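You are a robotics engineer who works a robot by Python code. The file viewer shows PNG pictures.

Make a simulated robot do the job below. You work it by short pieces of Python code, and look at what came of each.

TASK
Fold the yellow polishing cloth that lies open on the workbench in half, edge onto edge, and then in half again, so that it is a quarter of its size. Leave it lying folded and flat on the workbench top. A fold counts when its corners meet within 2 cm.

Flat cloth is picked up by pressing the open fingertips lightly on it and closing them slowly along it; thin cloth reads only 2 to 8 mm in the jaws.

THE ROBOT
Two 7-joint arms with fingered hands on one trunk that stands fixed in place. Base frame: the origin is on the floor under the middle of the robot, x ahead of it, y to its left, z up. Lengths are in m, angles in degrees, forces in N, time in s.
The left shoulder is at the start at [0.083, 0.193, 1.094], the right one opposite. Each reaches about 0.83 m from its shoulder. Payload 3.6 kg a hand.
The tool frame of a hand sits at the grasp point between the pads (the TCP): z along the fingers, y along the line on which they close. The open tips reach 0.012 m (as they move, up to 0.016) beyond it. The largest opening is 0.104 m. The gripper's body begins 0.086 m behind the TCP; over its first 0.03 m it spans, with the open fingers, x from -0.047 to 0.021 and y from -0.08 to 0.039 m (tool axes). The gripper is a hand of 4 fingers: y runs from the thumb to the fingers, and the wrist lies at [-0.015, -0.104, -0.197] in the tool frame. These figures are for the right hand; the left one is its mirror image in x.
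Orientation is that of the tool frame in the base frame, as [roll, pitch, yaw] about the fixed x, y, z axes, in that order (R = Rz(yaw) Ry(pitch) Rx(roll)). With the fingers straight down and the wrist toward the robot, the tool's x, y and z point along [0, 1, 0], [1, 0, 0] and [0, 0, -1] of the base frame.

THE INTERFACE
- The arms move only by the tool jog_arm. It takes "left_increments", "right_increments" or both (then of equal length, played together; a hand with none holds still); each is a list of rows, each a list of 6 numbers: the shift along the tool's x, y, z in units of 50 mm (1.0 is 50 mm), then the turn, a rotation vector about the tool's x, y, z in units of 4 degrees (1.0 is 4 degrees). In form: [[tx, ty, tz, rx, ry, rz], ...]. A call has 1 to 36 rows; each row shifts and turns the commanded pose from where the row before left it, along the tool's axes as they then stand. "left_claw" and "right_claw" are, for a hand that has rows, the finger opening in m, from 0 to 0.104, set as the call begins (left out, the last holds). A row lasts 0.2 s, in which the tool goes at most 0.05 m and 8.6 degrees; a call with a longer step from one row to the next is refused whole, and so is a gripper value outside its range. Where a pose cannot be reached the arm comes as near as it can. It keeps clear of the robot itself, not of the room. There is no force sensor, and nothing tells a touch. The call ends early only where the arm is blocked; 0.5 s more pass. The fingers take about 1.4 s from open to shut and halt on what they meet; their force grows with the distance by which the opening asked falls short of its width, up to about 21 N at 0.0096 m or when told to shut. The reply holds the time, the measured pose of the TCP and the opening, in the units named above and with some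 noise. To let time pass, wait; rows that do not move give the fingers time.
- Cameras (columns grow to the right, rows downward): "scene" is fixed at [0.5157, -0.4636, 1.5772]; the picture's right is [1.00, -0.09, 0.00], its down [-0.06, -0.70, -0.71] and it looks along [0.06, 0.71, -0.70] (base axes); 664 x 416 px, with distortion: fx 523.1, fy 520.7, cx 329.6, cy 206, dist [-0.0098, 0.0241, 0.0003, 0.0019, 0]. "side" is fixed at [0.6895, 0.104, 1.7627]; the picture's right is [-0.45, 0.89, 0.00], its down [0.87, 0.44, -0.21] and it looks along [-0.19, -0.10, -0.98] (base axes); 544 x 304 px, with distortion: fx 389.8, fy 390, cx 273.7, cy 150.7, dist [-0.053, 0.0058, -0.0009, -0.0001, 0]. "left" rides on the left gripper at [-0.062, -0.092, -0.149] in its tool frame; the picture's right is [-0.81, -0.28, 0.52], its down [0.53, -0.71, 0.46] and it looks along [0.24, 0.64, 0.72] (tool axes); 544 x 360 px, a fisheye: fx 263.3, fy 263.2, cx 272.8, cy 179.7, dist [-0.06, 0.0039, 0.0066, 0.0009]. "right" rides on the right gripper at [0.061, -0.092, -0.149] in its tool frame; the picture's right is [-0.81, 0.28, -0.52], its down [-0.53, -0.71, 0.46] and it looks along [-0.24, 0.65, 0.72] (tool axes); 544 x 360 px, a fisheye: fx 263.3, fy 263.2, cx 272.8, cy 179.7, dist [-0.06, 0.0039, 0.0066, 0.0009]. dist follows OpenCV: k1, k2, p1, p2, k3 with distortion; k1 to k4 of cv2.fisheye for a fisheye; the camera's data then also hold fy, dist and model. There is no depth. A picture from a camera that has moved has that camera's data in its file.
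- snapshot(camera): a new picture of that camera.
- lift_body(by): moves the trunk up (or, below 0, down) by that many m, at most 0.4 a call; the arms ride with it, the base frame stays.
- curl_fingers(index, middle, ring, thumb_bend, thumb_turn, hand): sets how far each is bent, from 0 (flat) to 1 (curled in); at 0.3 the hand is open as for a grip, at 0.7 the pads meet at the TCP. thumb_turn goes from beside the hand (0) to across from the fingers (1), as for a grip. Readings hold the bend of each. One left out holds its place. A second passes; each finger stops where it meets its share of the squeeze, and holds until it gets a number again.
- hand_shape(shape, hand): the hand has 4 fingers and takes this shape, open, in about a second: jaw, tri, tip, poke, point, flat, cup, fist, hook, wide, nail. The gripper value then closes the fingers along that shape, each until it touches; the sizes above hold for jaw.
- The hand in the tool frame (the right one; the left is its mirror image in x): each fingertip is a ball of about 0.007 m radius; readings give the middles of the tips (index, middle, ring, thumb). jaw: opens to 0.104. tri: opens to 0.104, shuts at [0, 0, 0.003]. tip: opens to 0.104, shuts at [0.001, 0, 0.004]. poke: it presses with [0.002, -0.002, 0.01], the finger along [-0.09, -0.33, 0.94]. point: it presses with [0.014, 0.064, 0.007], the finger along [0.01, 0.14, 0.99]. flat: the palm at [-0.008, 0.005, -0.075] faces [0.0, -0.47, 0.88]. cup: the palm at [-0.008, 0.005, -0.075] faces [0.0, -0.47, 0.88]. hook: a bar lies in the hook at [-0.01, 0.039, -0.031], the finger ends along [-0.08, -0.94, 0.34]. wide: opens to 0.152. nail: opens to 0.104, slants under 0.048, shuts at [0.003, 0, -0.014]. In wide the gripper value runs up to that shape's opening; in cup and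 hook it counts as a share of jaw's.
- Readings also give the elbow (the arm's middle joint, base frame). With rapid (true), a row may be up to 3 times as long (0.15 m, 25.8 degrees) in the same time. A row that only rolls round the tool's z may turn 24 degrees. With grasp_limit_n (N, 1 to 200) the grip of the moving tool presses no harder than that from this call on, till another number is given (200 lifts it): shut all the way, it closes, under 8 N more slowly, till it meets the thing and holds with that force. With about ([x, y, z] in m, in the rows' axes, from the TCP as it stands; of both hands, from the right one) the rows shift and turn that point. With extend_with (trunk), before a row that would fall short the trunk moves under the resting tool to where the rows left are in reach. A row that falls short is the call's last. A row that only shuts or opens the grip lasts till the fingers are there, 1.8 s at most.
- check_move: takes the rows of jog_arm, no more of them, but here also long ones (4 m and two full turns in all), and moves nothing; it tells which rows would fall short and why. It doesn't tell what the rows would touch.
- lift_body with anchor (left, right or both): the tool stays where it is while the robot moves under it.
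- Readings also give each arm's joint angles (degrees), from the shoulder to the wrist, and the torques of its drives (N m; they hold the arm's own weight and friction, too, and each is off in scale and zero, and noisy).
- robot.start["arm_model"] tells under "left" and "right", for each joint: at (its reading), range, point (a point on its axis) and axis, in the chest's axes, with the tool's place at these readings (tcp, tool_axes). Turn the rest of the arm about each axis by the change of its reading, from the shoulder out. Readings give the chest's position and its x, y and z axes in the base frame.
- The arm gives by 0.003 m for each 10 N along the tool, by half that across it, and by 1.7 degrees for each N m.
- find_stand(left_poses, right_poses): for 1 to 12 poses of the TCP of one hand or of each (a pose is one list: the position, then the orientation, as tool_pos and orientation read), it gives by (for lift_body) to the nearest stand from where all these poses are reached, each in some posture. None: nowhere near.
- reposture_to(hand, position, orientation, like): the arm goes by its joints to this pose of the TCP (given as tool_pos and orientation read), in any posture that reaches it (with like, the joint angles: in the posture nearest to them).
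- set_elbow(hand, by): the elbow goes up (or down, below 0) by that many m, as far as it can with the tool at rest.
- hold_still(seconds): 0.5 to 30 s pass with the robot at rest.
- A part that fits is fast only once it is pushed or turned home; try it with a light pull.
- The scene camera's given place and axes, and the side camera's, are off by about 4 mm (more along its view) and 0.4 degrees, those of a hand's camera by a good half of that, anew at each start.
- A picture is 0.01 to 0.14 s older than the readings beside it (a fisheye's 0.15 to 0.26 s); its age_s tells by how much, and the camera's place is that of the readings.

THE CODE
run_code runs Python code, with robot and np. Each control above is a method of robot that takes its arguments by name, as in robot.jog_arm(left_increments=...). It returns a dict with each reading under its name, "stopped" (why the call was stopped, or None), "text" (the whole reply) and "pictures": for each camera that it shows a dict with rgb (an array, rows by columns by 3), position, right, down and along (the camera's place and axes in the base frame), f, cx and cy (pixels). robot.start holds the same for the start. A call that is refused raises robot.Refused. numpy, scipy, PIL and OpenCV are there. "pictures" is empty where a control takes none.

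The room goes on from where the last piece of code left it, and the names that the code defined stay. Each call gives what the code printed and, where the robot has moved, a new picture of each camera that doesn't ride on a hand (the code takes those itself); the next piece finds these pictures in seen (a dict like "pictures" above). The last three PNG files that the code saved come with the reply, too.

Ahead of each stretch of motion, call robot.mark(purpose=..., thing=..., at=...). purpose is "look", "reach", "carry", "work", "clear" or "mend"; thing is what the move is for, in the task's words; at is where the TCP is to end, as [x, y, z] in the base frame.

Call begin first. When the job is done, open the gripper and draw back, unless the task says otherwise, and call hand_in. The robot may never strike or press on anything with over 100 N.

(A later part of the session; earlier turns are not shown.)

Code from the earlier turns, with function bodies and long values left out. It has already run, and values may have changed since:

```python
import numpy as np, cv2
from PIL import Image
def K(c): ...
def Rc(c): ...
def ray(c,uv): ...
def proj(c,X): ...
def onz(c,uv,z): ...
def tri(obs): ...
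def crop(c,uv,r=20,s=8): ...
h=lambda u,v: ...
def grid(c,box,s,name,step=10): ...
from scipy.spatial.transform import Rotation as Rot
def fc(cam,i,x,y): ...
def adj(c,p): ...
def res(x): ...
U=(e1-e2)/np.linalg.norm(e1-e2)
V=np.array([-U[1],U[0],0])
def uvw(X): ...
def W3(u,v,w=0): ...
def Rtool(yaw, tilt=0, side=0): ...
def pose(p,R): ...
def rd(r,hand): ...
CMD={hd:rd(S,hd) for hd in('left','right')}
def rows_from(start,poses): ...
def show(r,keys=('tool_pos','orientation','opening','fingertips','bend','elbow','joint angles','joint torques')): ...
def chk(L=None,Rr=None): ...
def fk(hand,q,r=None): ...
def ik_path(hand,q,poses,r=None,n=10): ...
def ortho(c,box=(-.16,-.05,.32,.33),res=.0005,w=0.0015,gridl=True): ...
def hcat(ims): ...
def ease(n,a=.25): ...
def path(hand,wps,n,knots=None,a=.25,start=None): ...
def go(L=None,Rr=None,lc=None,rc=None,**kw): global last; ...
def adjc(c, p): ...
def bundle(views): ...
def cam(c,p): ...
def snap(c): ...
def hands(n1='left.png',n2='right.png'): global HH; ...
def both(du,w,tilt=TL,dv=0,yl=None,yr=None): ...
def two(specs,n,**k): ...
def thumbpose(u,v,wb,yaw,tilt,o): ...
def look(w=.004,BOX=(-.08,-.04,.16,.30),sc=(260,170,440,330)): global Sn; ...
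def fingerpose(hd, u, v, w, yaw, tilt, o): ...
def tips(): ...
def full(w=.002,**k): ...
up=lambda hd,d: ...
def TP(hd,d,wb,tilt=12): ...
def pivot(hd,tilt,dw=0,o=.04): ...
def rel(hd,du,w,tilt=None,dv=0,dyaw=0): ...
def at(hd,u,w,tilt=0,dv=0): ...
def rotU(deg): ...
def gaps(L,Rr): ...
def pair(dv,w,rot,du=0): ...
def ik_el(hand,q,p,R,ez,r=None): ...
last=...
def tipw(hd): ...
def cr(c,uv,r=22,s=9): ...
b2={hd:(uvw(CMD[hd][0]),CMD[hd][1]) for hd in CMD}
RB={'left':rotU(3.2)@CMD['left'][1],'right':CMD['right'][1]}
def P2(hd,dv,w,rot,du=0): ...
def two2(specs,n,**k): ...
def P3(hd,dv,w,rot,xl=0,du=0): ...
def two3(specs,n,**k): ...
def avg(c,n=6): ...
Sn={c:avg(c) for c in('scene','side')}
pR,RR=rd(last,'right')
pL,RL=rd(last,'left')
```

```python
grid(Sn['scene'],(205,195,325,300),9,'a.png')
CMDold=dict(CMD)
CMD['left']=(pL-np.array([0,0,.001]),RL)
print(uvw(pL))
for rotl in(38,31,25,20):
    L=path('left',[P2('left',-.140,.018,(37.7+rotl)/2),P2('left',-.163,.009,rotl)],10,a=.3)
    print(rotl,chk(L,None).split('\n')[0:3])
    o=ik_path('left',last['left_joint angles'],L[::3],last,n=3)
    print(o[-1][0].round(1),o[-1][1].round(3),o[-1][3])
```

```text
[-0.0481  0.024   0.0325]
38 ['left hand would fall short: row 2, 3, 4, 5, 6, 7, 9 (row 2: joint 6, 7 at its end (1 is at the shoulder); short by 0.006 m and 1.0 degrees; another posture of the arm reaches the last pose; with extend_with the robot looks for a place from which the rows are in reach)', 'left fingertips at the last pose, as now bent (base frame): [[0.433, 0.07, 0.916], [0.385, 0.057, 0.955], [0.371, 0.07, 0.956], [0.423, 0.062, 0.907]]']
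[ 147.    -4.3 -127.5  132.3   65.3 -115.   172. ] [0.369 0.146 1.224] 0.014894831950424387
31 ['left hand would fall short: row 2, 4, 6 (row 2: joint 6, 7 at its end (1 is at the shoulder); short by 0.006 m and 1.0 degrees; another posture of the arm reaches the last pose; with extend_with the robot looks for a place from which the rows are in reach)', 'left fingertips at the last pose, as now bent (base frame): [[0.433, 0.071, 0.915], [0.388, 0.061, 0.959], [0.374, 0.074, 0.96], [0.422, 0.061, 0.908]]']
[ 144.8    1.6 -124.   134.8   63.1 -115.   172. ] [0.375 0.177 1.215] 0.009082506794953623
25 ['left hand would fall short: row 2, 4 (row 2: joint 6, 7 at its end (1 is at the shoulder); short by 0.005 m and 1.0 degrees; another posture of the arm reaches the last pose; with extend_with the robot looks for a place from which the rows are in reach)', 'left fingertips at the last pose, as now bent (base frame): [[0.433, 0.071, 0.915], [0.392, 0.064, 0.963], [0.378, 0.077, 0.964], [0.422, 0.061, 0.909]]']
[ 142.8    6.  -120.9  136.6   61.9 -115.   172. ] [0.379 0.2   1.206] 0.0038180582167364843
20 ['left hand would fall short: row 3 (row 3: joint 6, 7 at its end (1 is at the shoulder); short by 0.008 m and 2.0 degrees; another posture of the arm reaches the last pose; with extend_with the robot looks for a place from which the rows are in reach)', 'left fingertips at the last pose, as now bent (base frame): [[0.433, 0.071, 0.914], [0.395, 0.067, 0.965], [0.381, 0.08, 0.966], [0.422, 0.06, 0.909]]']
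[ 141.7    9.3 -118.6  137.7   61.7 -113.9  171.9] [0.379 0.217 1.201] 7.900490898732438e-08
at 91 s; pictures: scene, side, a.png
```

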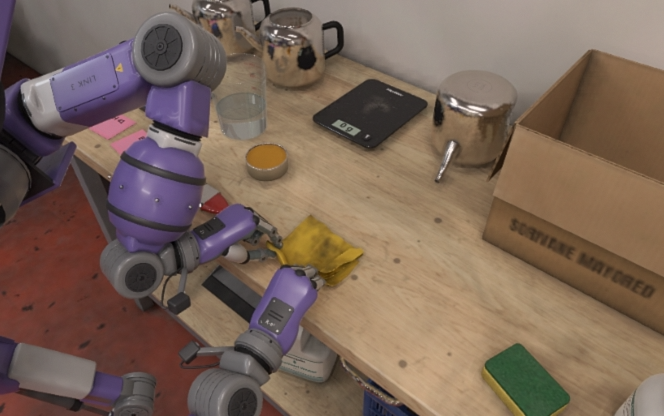

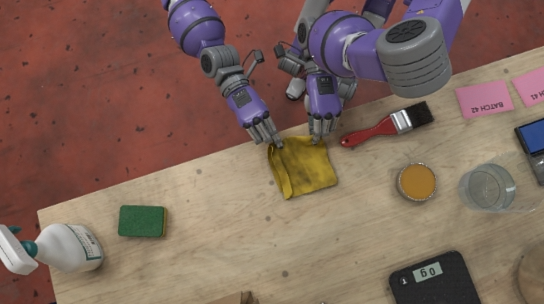

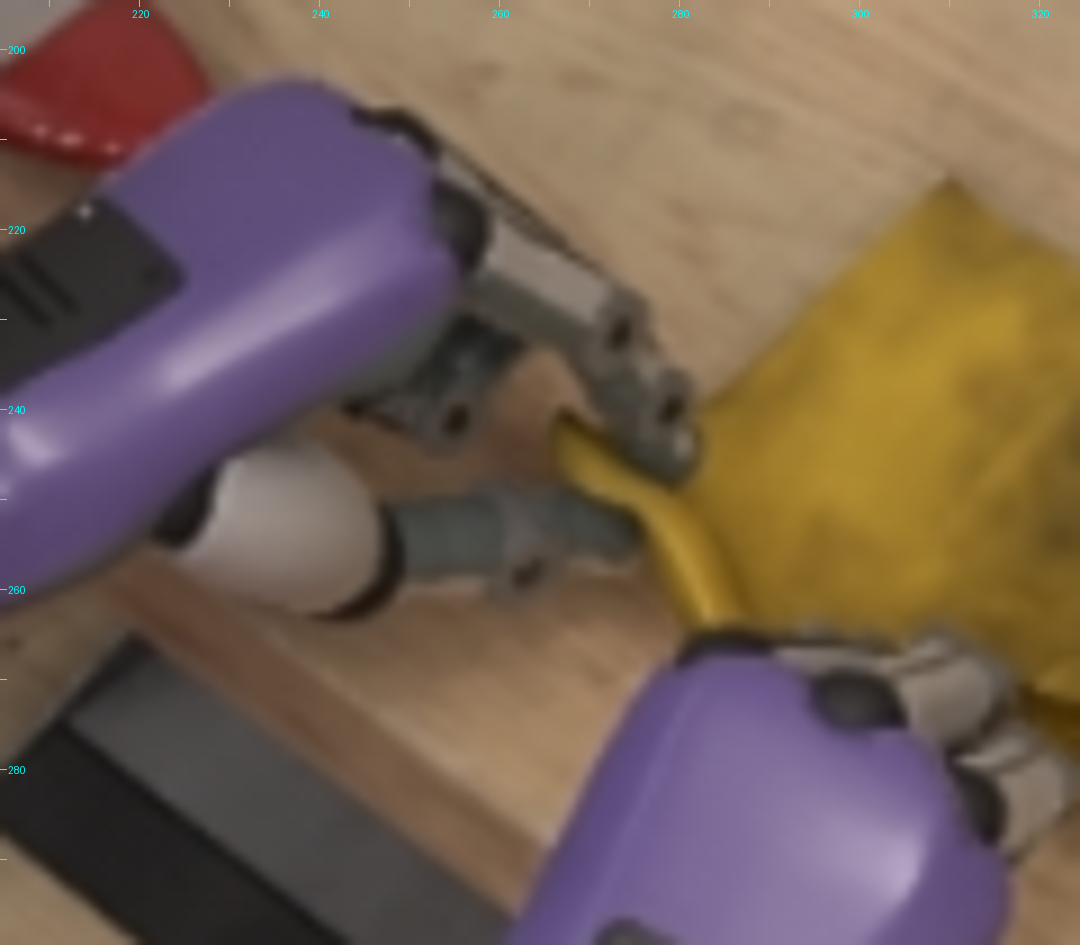

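```python
print(robot.check_move(left_increments=[[0,0,0,0,0,0]])['text']); print((np.array(last['left_fingertips'])@RL.T+pL).round(3))
def P4(hd,v,w,rot,xl=0,tw=0,du=0):
    p,R=P3(hd,v-b2[hd][0][1],w,rot,xl,du)
    return p,R@Rot.from_euler('z',tw,degrees=True).as_matrix()
for rot in(25,32,40,48):
  for xl in(-15,0,15,30):
    row=[]
    for tw in(-10,0,10):
        o=ik_path('left',last['left_joint angles'],[P4('left',-.004,.013,rot,xl,tw)],last,n=6)
        row.append('%5.1f'%(o[-1][3]*1000)+' j6 %.0f j7 %.0f'%tuple(o[-1][0][5:7]))
    print(rot,xl,row)
```

```text
every row is in reach
left fingertips at the last pose, as now bent (base frame): [[0.471, 0.099, 0.938], [0.424, 0.086, 0.978], [0.41, 0.098, 0.979], [0.461, 0.09, 0.928]]
[[0.47  0.098 0.937]
 [0.422 0.086 0.976]
 [0.409 0.098 0.978]
 [0.461 0.091 0.927]]
25 -15 ['  0.0 j6 -115 j7 169', '  0.0 j6 -112 j7 162', '  0.0 j6 -108 j7 154']
25 0 ['  7.6 j6 -115 j7 172', '  0.0 j6 -114 j7 172', '  0.0 j6 -107 j7 168']
25 15 [' 12.7 j6 -115 j7 172', '  9.7 j6 -115 j7 172', ' 11.9 j6 -115 j7 172']
25 30 [' 28.3 j6 -115 j7 172', ' 29.2 j6 -115 j7 172', ' 29.6 j6 -115 j7 172']
32 -15 ['  2.5 j6 -115 j7 172', '  0.0 j6 -115 j7 166', '  0.0 j6 -113 j7 158']
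32 0 [' 14.1 j6 -115 j7 172', '  6.1 j6 -115 j7 172', '  0.0 j6 -114 j7 171']
32 15 [' 19.4 j6 -115 j7 172', ' 14.2 j6 -115 j7 172', ' 13.1 j6 -115 j7 172']
32 30 [' 31.0 j6 -115 j7 172', ' 30.7 j6 -115 j7 172', ' 30.4 j6 -115 j7 172']
40 -15 ['  8.8 j6 -115 j7 172', '  0.0 j6 -115 j7 172', '  0.0 j6 -115 j7 163']
40 0 [' 21.4 j6 -115 j7 172', ' 13.1 j6 -115 j7 172', '  5.3 j6 -115 j7 172']
40 15 [' 27.0 j6 -115 j7 172', ' 21.3 j6 -115 j7 172', ' 16.4 j6 -115 j7 172']
40 30 [' 34.0 j6 -115 j7 172', ' 33.2 j6 -115 j7 172', '  2.4 j6 -115 j7 115']
48 -15 [' 14.4 j6 -115 j7 172', '  5.0 j6 -115 j7 172', '  0.0 j6 -115 j7 168']
48 0 [' 28.1 j6 -115 j7 172', ' 19.5 j6 -115 j7 172', ' 11.3 j6 -115 j7 172']
48 15 [' 34.5 j6 -115 j7 172', ' 28.6 j6 -115 j7 172', ' 22.7 j6 -115 j7 172']
48 30 ['  0.0 j6 -115 j7 111', ' 36.5 j6 -115 j7 172', ' 35.2 j6 -115 j7 172']
at 91 s; pictures: scene, side
```

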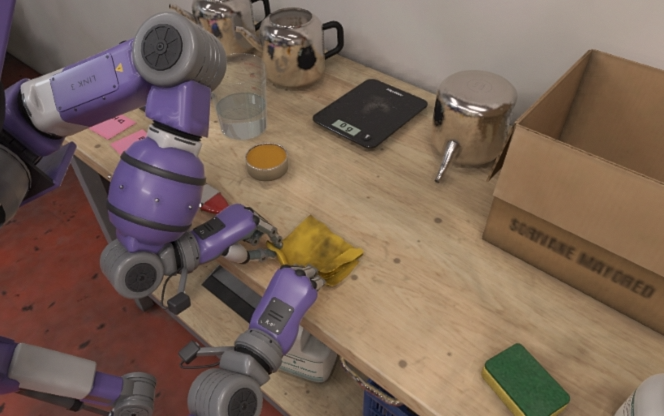

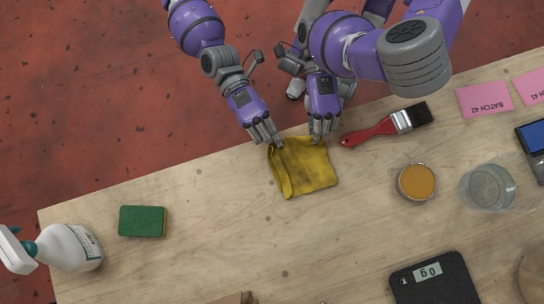

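```python
CMD['left']=(pL-np.array([0,0,.001]),RL)
def plan(rl=34,xll=-12,tw=5,rr=52,xlr=8):
    L=path('left',[P4('left',.009,.025,(37.7+rl)/2-1.5,xll*.7,tw*.7,.004),P4('left',-.005,.0125,rl,xll,tw,.001)],10,a=.3)
    Rr=path('right',[P4('right',.001,.031,(55+rr)/2,xlr*.6),P4('right',-.008,.016,rr,xlr)],10,a=.3)
    return L,Rr
for args in[(34,-12,5,52,8),(34,-12,5,52,14),(32,-10,5,52,10)]:
    L,Rr=plan(*args)
    print(args,gaps(L,Rr).min(0).round(3),gaps(L,Rr)[:,0].round(3));t=chk(L,Rr);print(t)
    o=ik_path('left',last['left_joint angles'],L,last,n=2)
    print([tuple(x[0][5:7].round()) for x in o])
    for hd,P in(('left',L),('right',Rr)):
        p,R=P[-1];print(hd,uvw(np.array(last[hd+'_fingertips'])@R.T+p).round(4).tolist())
```

```text
(34, -12, 5, 52, 8) [0.063 0.143 0.142 0.223] [0.065 0.065 0.066 0.066 0.065 0.065 0.064 0.063 0.063 0.063]
every row is in reach
left fingertips at the last pose, as now bent (base frame): [[0.447, 0.083, 0.919], [0.408, 0.062, 0.964], [0.393, 0.073, 0.969], [0.436, 0.075, 0.911]]
right fingertips at the last pose, as now bent (base frame): [[0.501, 0.023, 0.921], [0.492, -0.036, 0.948], [0.504, -0.05, 0.946], [0.497, 0.015, 0.91]]
[(np.float64(-115.0), np.float64(172.0)), (np.float64(-115.0), np.float64(171.0)), (np.float64(-115.0), np.float64(169.0)), (np.float64(-114.0), np.float64(167.0)), (np.float64(-115.0), np.float64(166.0)), (np.float64(-115.0), np.float64(166.0)), (np.float64(-115.0), np.float64(166.0)), (np.float64(-115.0), np.float64(166.0)), (np.float64(-115.0), np.float64(166.0)), (np.float64(-115.0), np.float64(166.0))]
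left [[-0.0519, 0.0018, 0.0149], [-0.0653, -0.0403, 0.0599], [-0.0832, -0.0423, 0.0656], [-0.0539, -0.0104, 0.0063]]
right [[0.0303, -0.0028, 0.0175], [0.0656, -0.0496, 0.0445], [0.0832, -0.0513, 0.0424], [0.0325, -0.0106, 0.0059]]
(34, -12, 5, 52, 14) [0.065 0.144 0.142 0.224] [0.065 0.067 0.07  0.072 0.073 0.074 0.075 0.076 0.076 0.076]
every row is in reach
left fingertips at the last pose, as now bent (base frame): [[0.447, 0.083, 0.919], [0.408, 0.062, 0.964], [0.393, 0.073, 0.969], [0.436, 0.075, 0.911]]
right fingertips at the last pose, as now bent (base frame): [[0.501, 0.023, 0.921], [0.498, -0.038, 0.946], [0.51, -0.05, 0.943], [0.496, 0.015, 0.91]]
[(np.float64(-115.0), np.float64(172.0)), (np.float64(-115.0), np.float64(171.0)), (np.float64(-115.0), np.float64(169.0)), (np.float64(-114.0), np.float64(167.0)), (np.float64(-115.0), np.float64(166.0)), (np.float64(-115.0), np.float64(166.0)), (np.float64(-115.0), np.float64(166.0)), (np.float64(-115.0), np.float64(166.0)), (np.float64(-115.0), np.float64(166.0)), (np.float64(-115.0), np.float64(166.0))]
left [[-0.0519, 0.0018, 0.0149], [-0.0653, -0.0403, 0.0599], [-0.0832, -0.0423, 0.0656], [-0.0539, -0.0104, 0.0063]]
right [[0.0301, -0.0032, 0.0178], [0.0708, -0.0469, 0.0423], [0.0883, -0.0471, 0.0391], [0.0321, -0.0108, 0.0061]]
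(32, -10, 5, 52, 10) [0.065 0.144 0.142 0.223] [0.065 0.067 0.07  0.072 0.074 0.075 0.076 0.076 0.076 0.076]
every row is in reach
left fingertips at the last pose, as now bent (base frame): [[0.447, 0.083, 0.919], [0.407, 0.065, 0.965], [0.393, 0.077, 0.97], [0.435, 0.074, 0.911]]
right fingertips at the last pose, as now bent (base frame): [[0.501, 0.023, 0.921], [0.494, -0.037, 0.947], [0.506, -0.05, 0.945], [0.497, 0.015, 0.91]]
[(np.float64(-115.0), np.float64(172.0)), (np.float64(-115.0), np.float64(172.0)), (np.float64(-114.0), np.float64(170.0)), (np.float64(-114.0), np.float64(168.0)), (np.float64(-114.0), np.float64(167.0)), (np.float64(-114.0), np.float64(166.0)), (np.float64(-114.0), np.float64(166.0)), (np.float64(-114.0), np.float64(166.0)), (np.float64(-114.0), np.float64(166.0)), (np.float64(-114.0), np.float64(166.0))]
left [[-0.0518, 0.0018, 0.0148], [-0.0673, -0.0384, 0.0608], [-0.0854, -0.0398, 0.0661], [-0.0538, -0.0107, 0.0065]]
right [[0.0302, -0.0029, 0.0176], [0.0674, -0.0488, 0.0438], [0.085, -0.05, 0.0413], [0.0324, -0.0106, 0.006]]
at 91 s; pictures: scene, side
```

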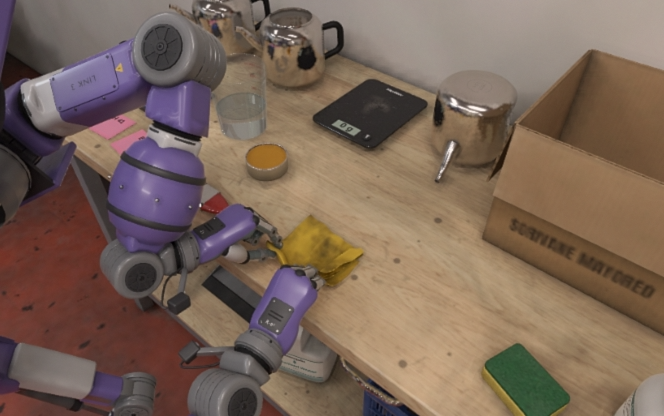

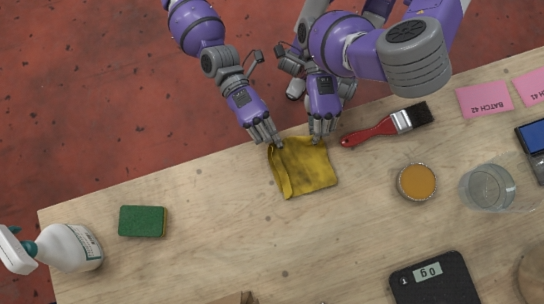

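```python
L,Rr=plan(31,-12,5,52,8)
robot.mark(purpose='work',thing='yellow polishing cloth (second fold)',at=L[-1][0].tolist())
r=go(L,Rr)
show(r,keys=('opening','joint angles'))
full(0.004,BOX=(-0.14,-0.06,0.12,0.18),sc=(240,190,400,320))
```

```text
t 94.1 stopped None chest [0.0644, 0.0002, 1.1227]
  left opening 0.0072
  left joint angles [146.6, -0.9, -125.8, 129.5, 69.2, -113.6, 163.8]
  left uvw [-0.0525 -0.0038  0.0141] err [ 0.0019 -0.0002  0.0006] [-0.2868  0.076  -0.068 ]
  right opening 0.0
  right joint angles [81.4, 52.1, -72.8, 113.5, -142.7, -7.5, -141.6]
  right uvw [ 0.0342 -0.0048  0.0162] err [0.0017 0.0028 0.0012] [ 0.5237 -0.1162 -0.3083]
left tips [[-0.0504, 0.0031, 0.0152], [-0.0639, -0.0364, 0.0624], [-0.0818, -0.038, 0.0682], [-0.0523, -0.0096, 0.0072]]
right tips [[0.0296, 0.0003, 0.0188], [0.0648, -0.0469, 0.0452], [0.0824, -0.0486, 0.043], [0.0317, -0.0073, 0.0071]]
at 94 s; pictures: scene, side, a.png, b.png, c.png
```

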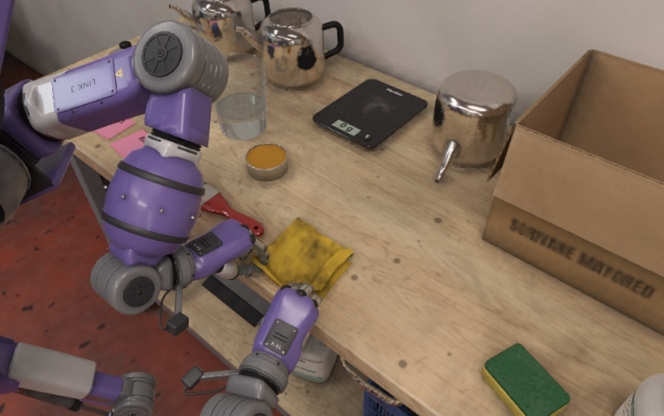

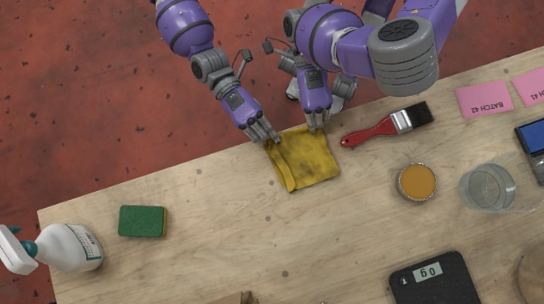

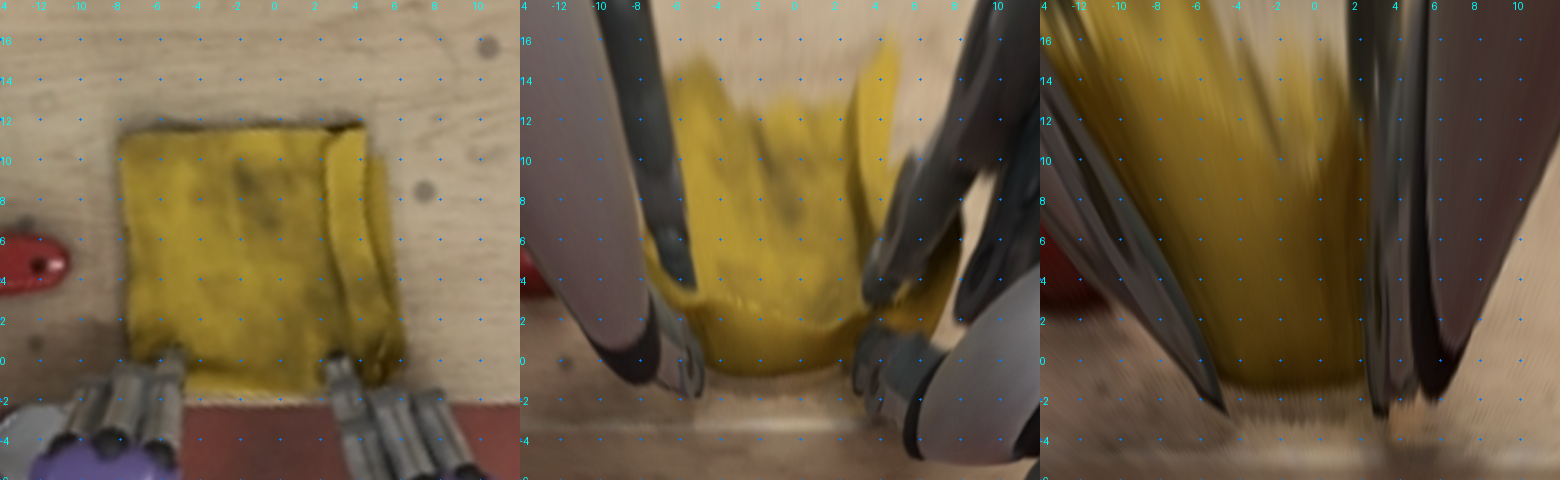

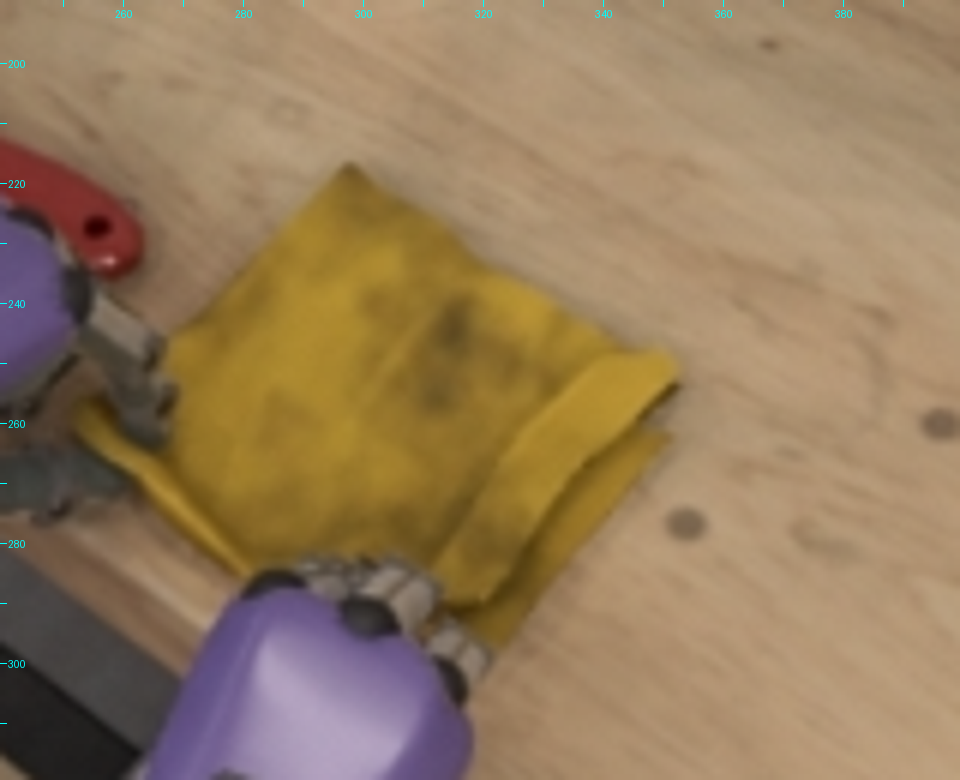

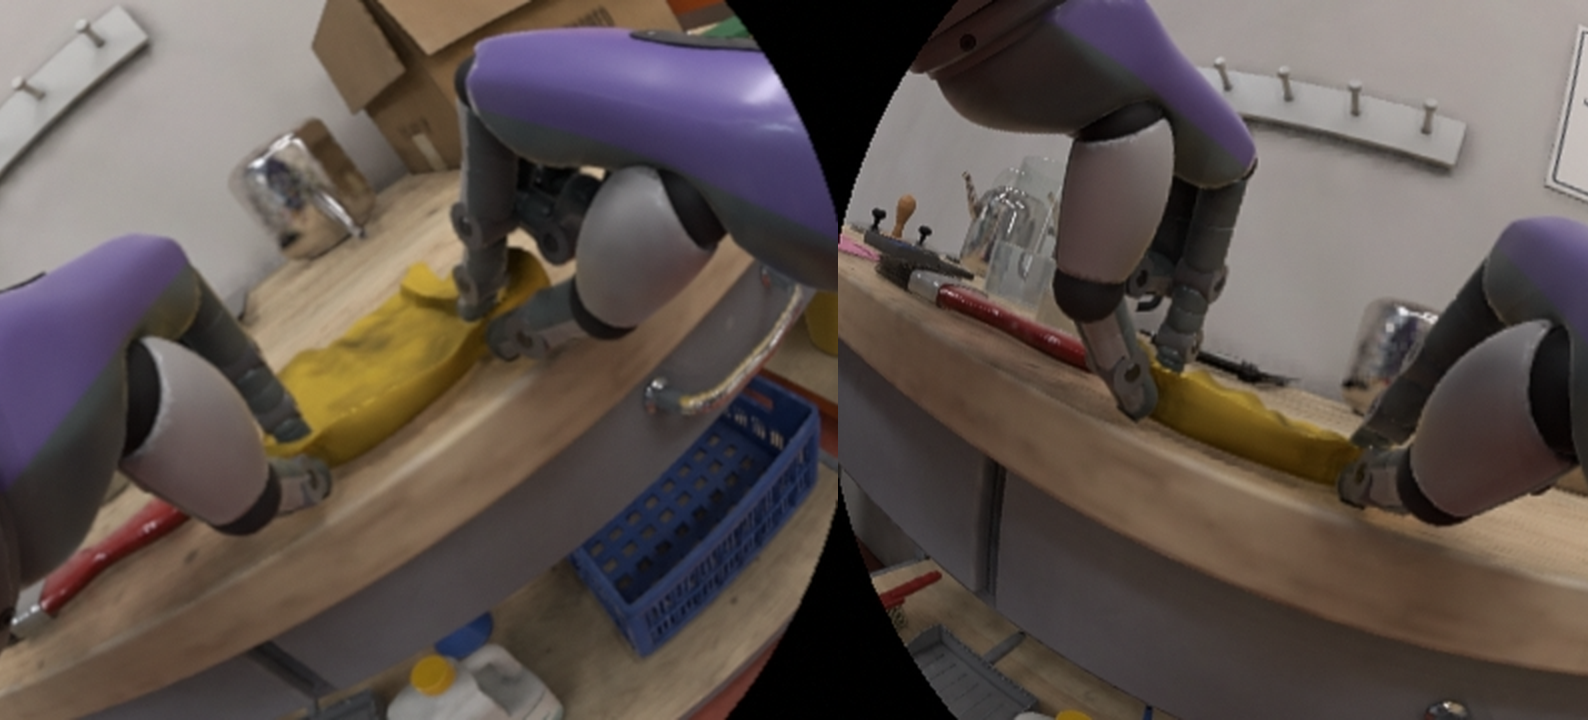

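```python
Sn={c:avg(c) for c in('scene','side')}
grid(Sn['scene'],(280,210,365,305),12,'a.png')
grid(Sn['side'],(258,118,346,200),12,'b.png')
grid(HH['left'],(280,100,420,200),8,'c.png')
```

```text
at 94 s; pictures: a.png, b.png, c.png
```

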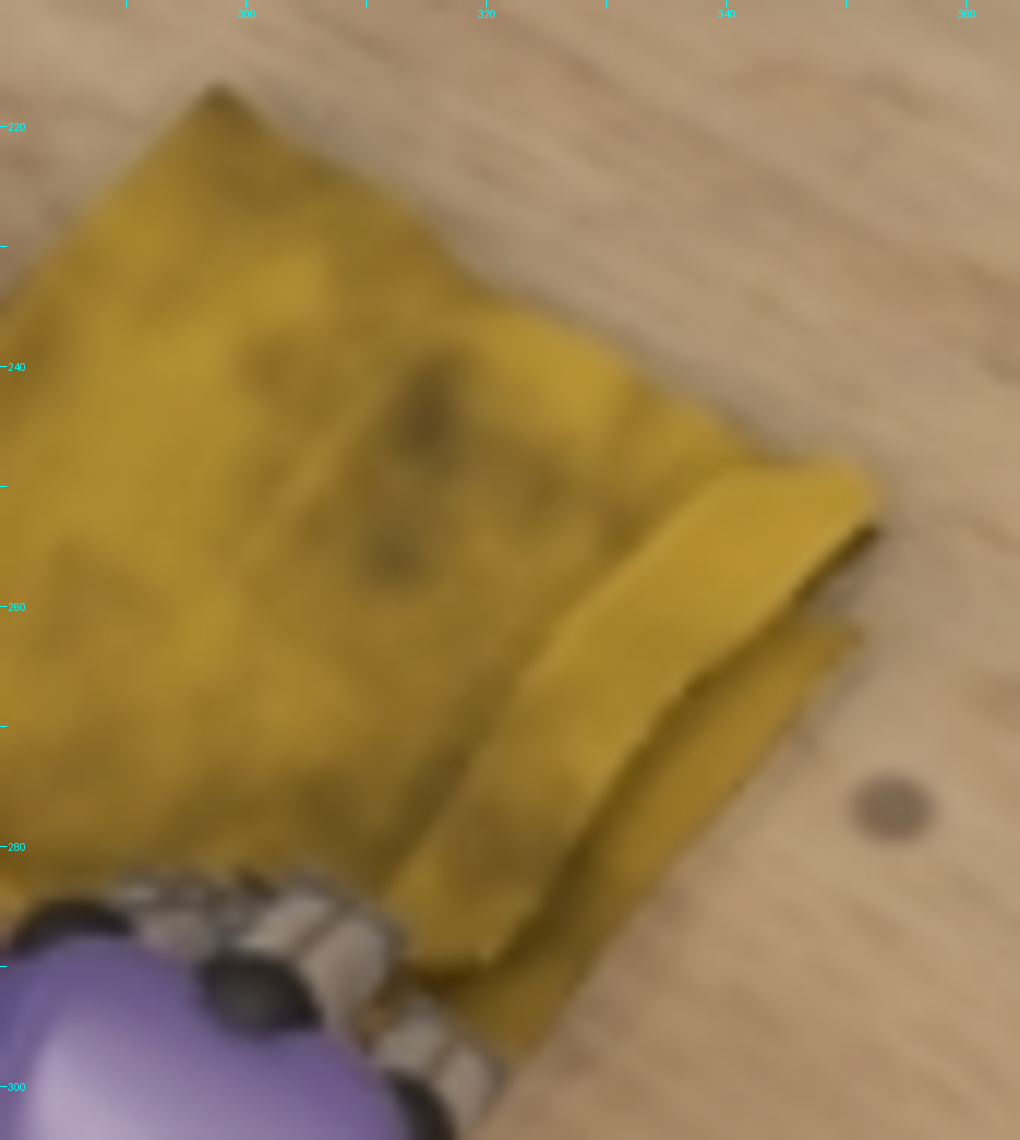

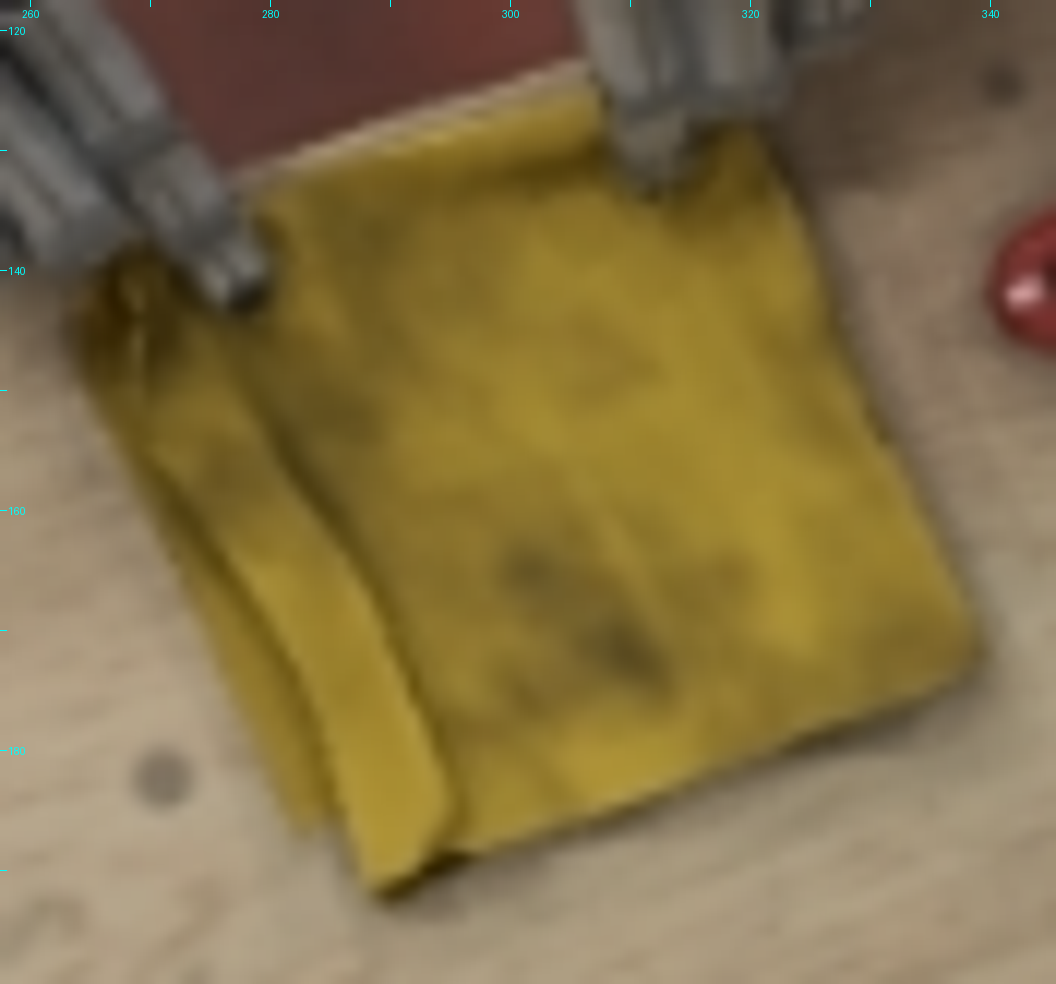

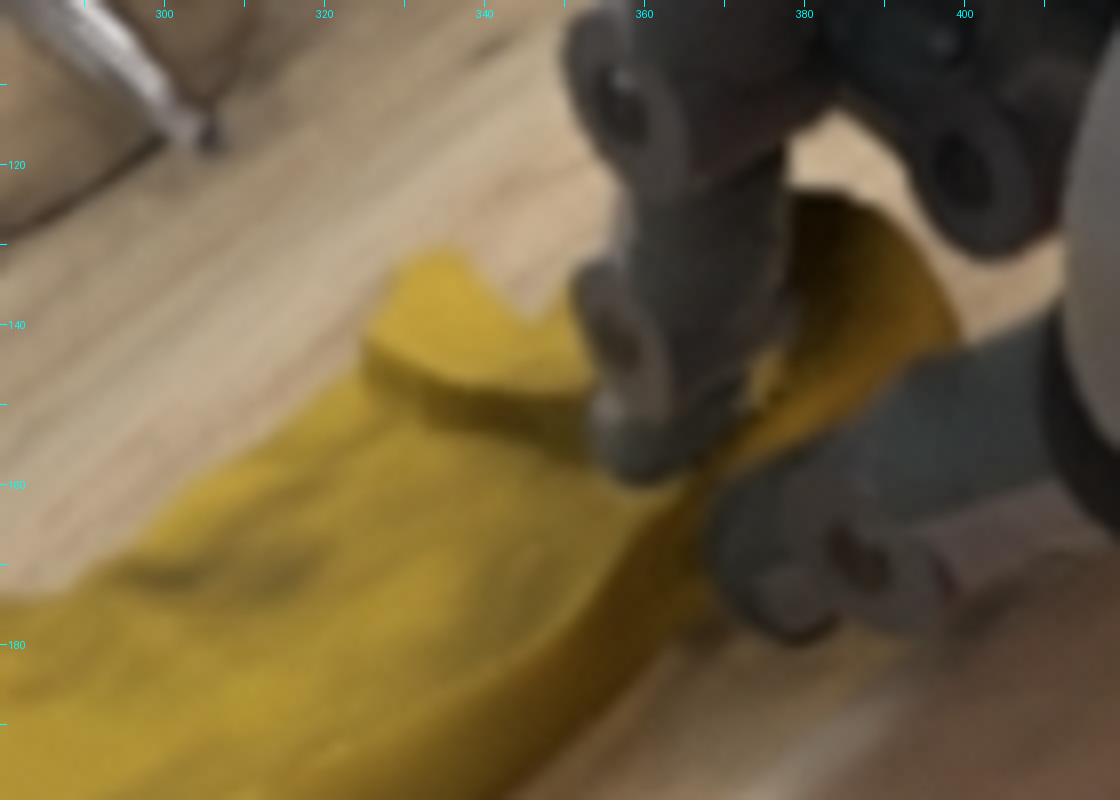

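```python
def P5(hd,v,w,rot,xl=0,tw=0,du=0): return P4(hd,v,w,rot,xl,tw,du)
L=path('left',[P4('left',-.005,.0135,31,-12,5,.001),P4('left',-.005,.0195,30,-12,5,.001),P4('left',-.016,.036,25,-10,5,.001),P4('left',-.024,.062,16,-8,4,.001)],11,knots=[0,1.2,4.3,7.3,11],a=.12)
Rr=path('right',[P4('right',-.008,.017,52,8),P4('right',-.005,.027,51,8),P4('right',-.020,.040,44,7),P4('right',-.030,.066,28,4)],11,knots=[0,1.2,4.3,7.3,11],a=.12)
print(gaps(L,Rr).min(0).round(3));print(chk(L,Rr))
print([uvw(p)[1:].round(4).tolist() for p,_ in Rr])
```

```text
[0.053 0.138 0.137 0.219]
every row is in reach
left fingertips at the last pose, as now bent (base frame): [[0.433, 0.07, 0.966], [0.403, 0.063, 1.022], [0.39, 0.076, 1.026], [0.421, 0.06, 0.963]]
right fingertips at the last pose, as now bent (base frame): [[0.486, 0.007, 0.968], [0.485, -0.039, 1.014], [0.495, -0.054, 1.014], [0.479, -0.003, 0.962]]
[[-0.008, 0.0152], [-0.0079, 0.0166], [-0.0066, 0.0198], [-0.0052, 0.0242], [-0.0064, 0.0285], [-0.0131, 0.0331], [-0.0197, 0.0385], [-0.0235, 0.0451], [-0.0268, 0.0528], [-0.0293, 0.0613], [-0.03, 0.065]]
at 94 s; pictures: scene, side
```

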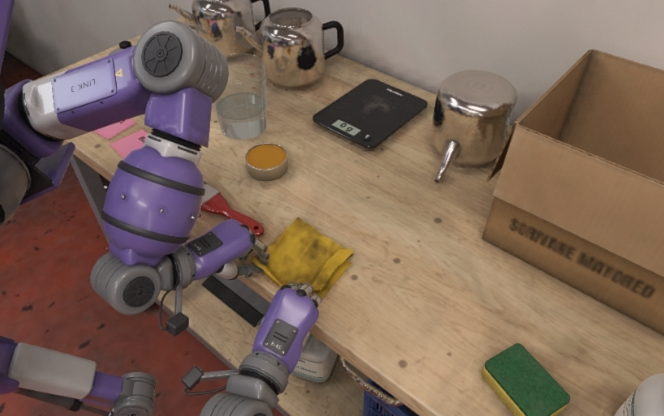

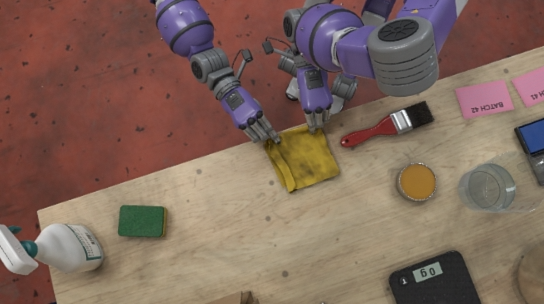

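```python
robot.mark(purpose='clear',thing='yellow polishing cloth',at=L[-1][0].tolist())
r=go(L,Rr,lc=.03,rc=.03)
show(r,keys=('opening','joint angles'))
full(0.004,BOX=(-0.14,-0.06,0.12,0.18),sc=(230,190,390,330))
```

```text
t 97.6 stopped None chest [0.0636, 0.0003, 1.1217]
  left opening 0.0285
  left joint angles [154.2, 12.5, -112.7, 134.3, 76.3, -105.5, 155.5]
  left uvw [-0.053  -0.0238  0.065 ] err [ 0.0008 -0.0005  0.002 ] [0.0328 0.2431 0.0574]
  right opening 0.0321
  right joint angles [123.7, 56.2, -98.7, 124.2, -118.5, 17.0, -134.8]
  right uvw [ 0.0357 -0.0293  0.0664] err [ 0.001  -0.      0.0014] [ 0.6459  0.0375 -0.124 ]
left tips [[-0.0499, -0.0019, 0.0681], [-0.0681, -0.0391, 0.1077], [-0.0842, -0.0427, 0.1136], [-0.0553, -0.0441, 0.0558]]
right tips [[0.0348, -0.0079, 0.0728], [0.0591, -0.0529, 0.1006], [0.0776, -0.057, 0.1009], [0.0342, -0.049, 0.0533]]
at 98 s; pictures: scene, side, a.png, b.png, c.png
```

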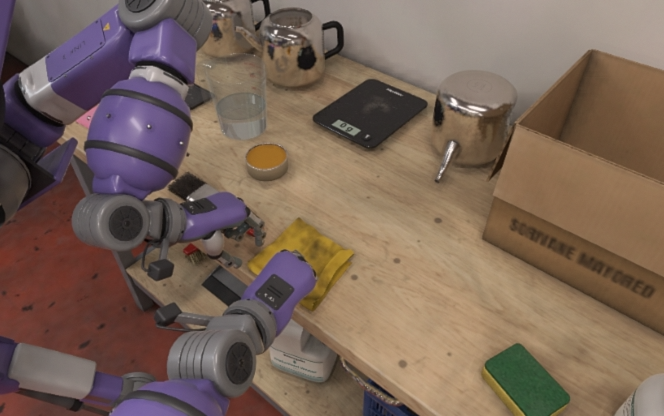

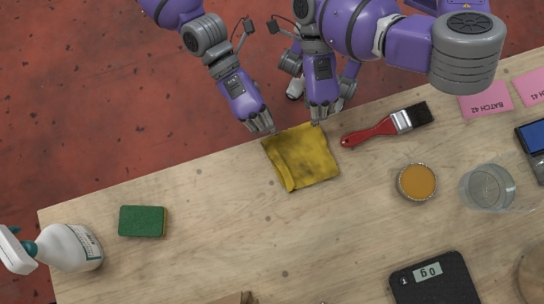

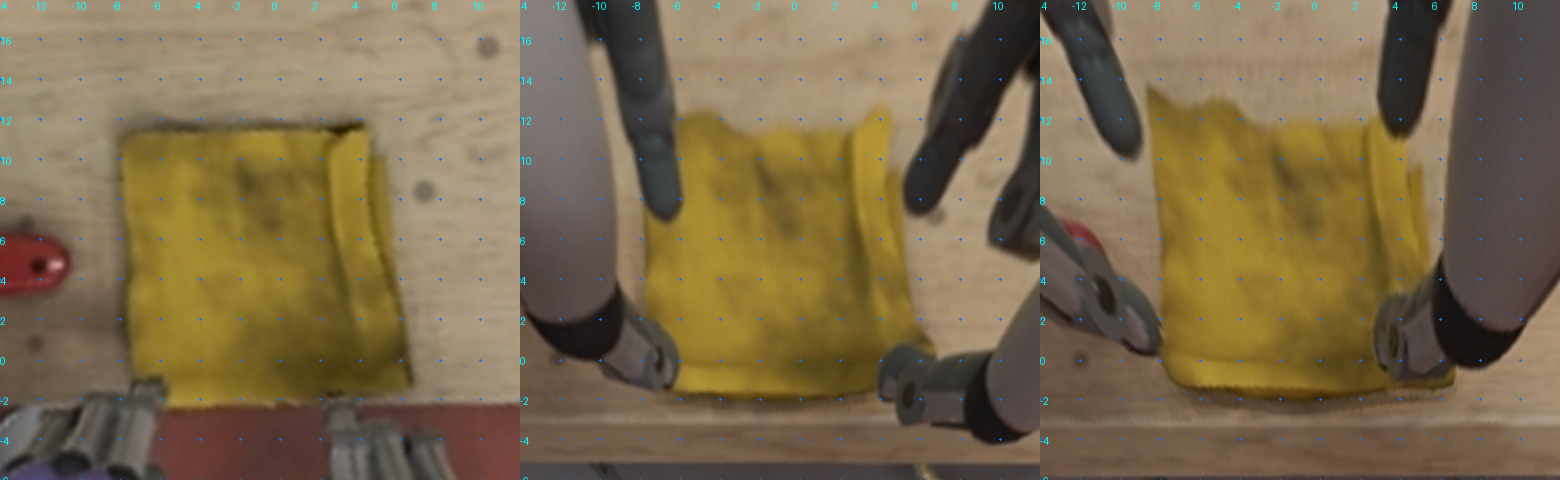

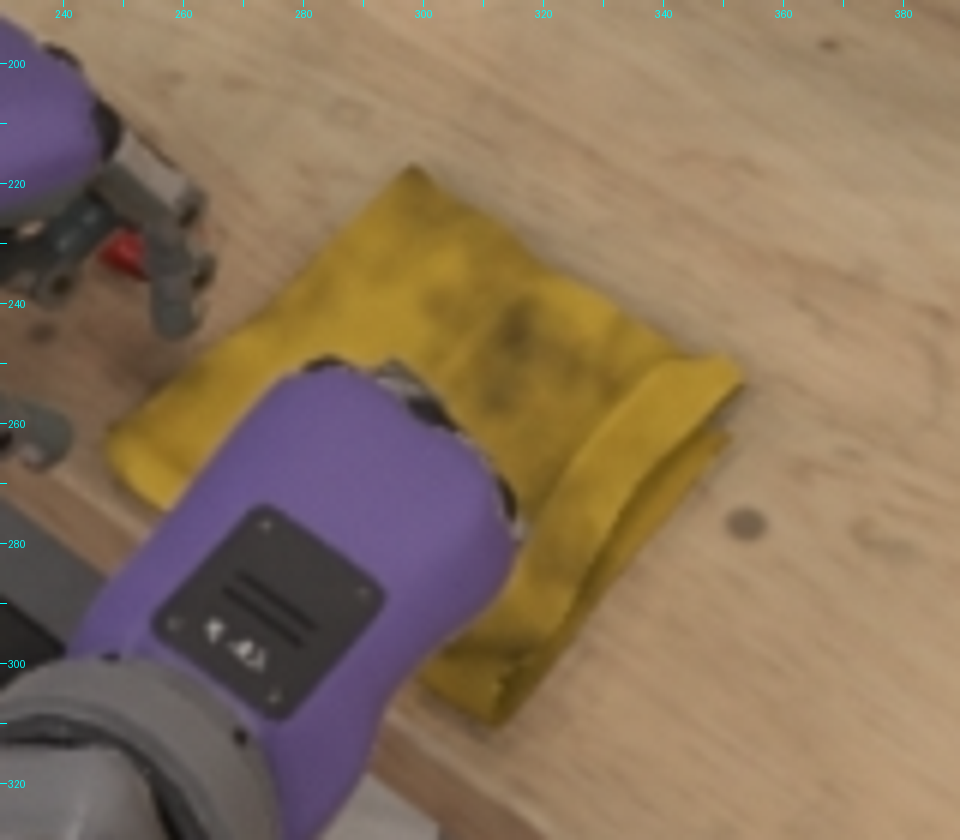

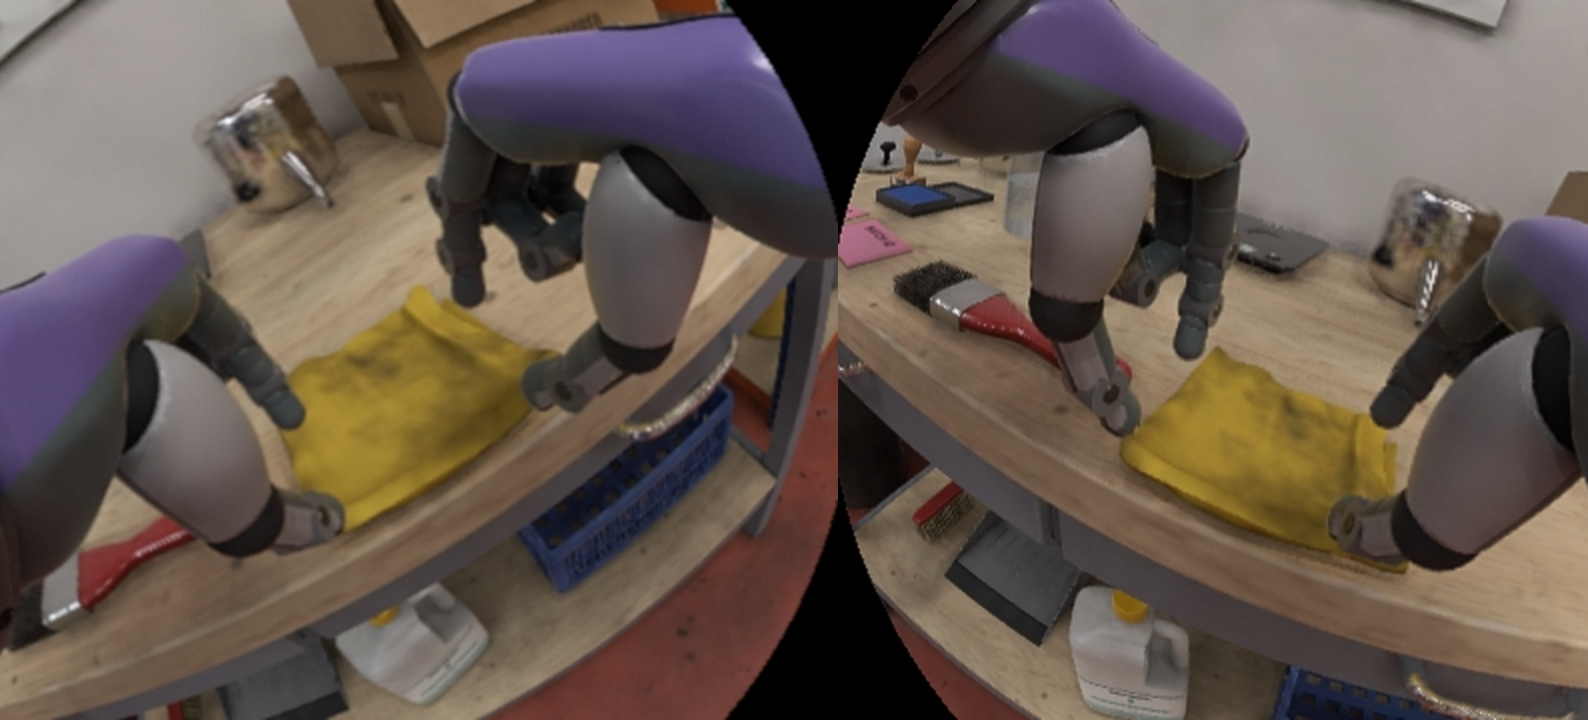

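```python
Sn={c:avg(c,8) for c in('scene','side')}
HH={c:avg(c,6) for c in('left','right')}
grid(Sn['scene'],(285,210,365,315),11,'a.png')
grid(Sn['side'],(255,115,346,200),12,'b.png')
grid(HH['left'],(255,130,415,275),7,'c.png');grid(HH['right'],(130,160,300,305),7,'d.png')
hcat([Image.open('c.png'),Image.open('d.png')]).save('c.png')
```

```text
at 98 s; pictures: a.png, b.png, d.png
```

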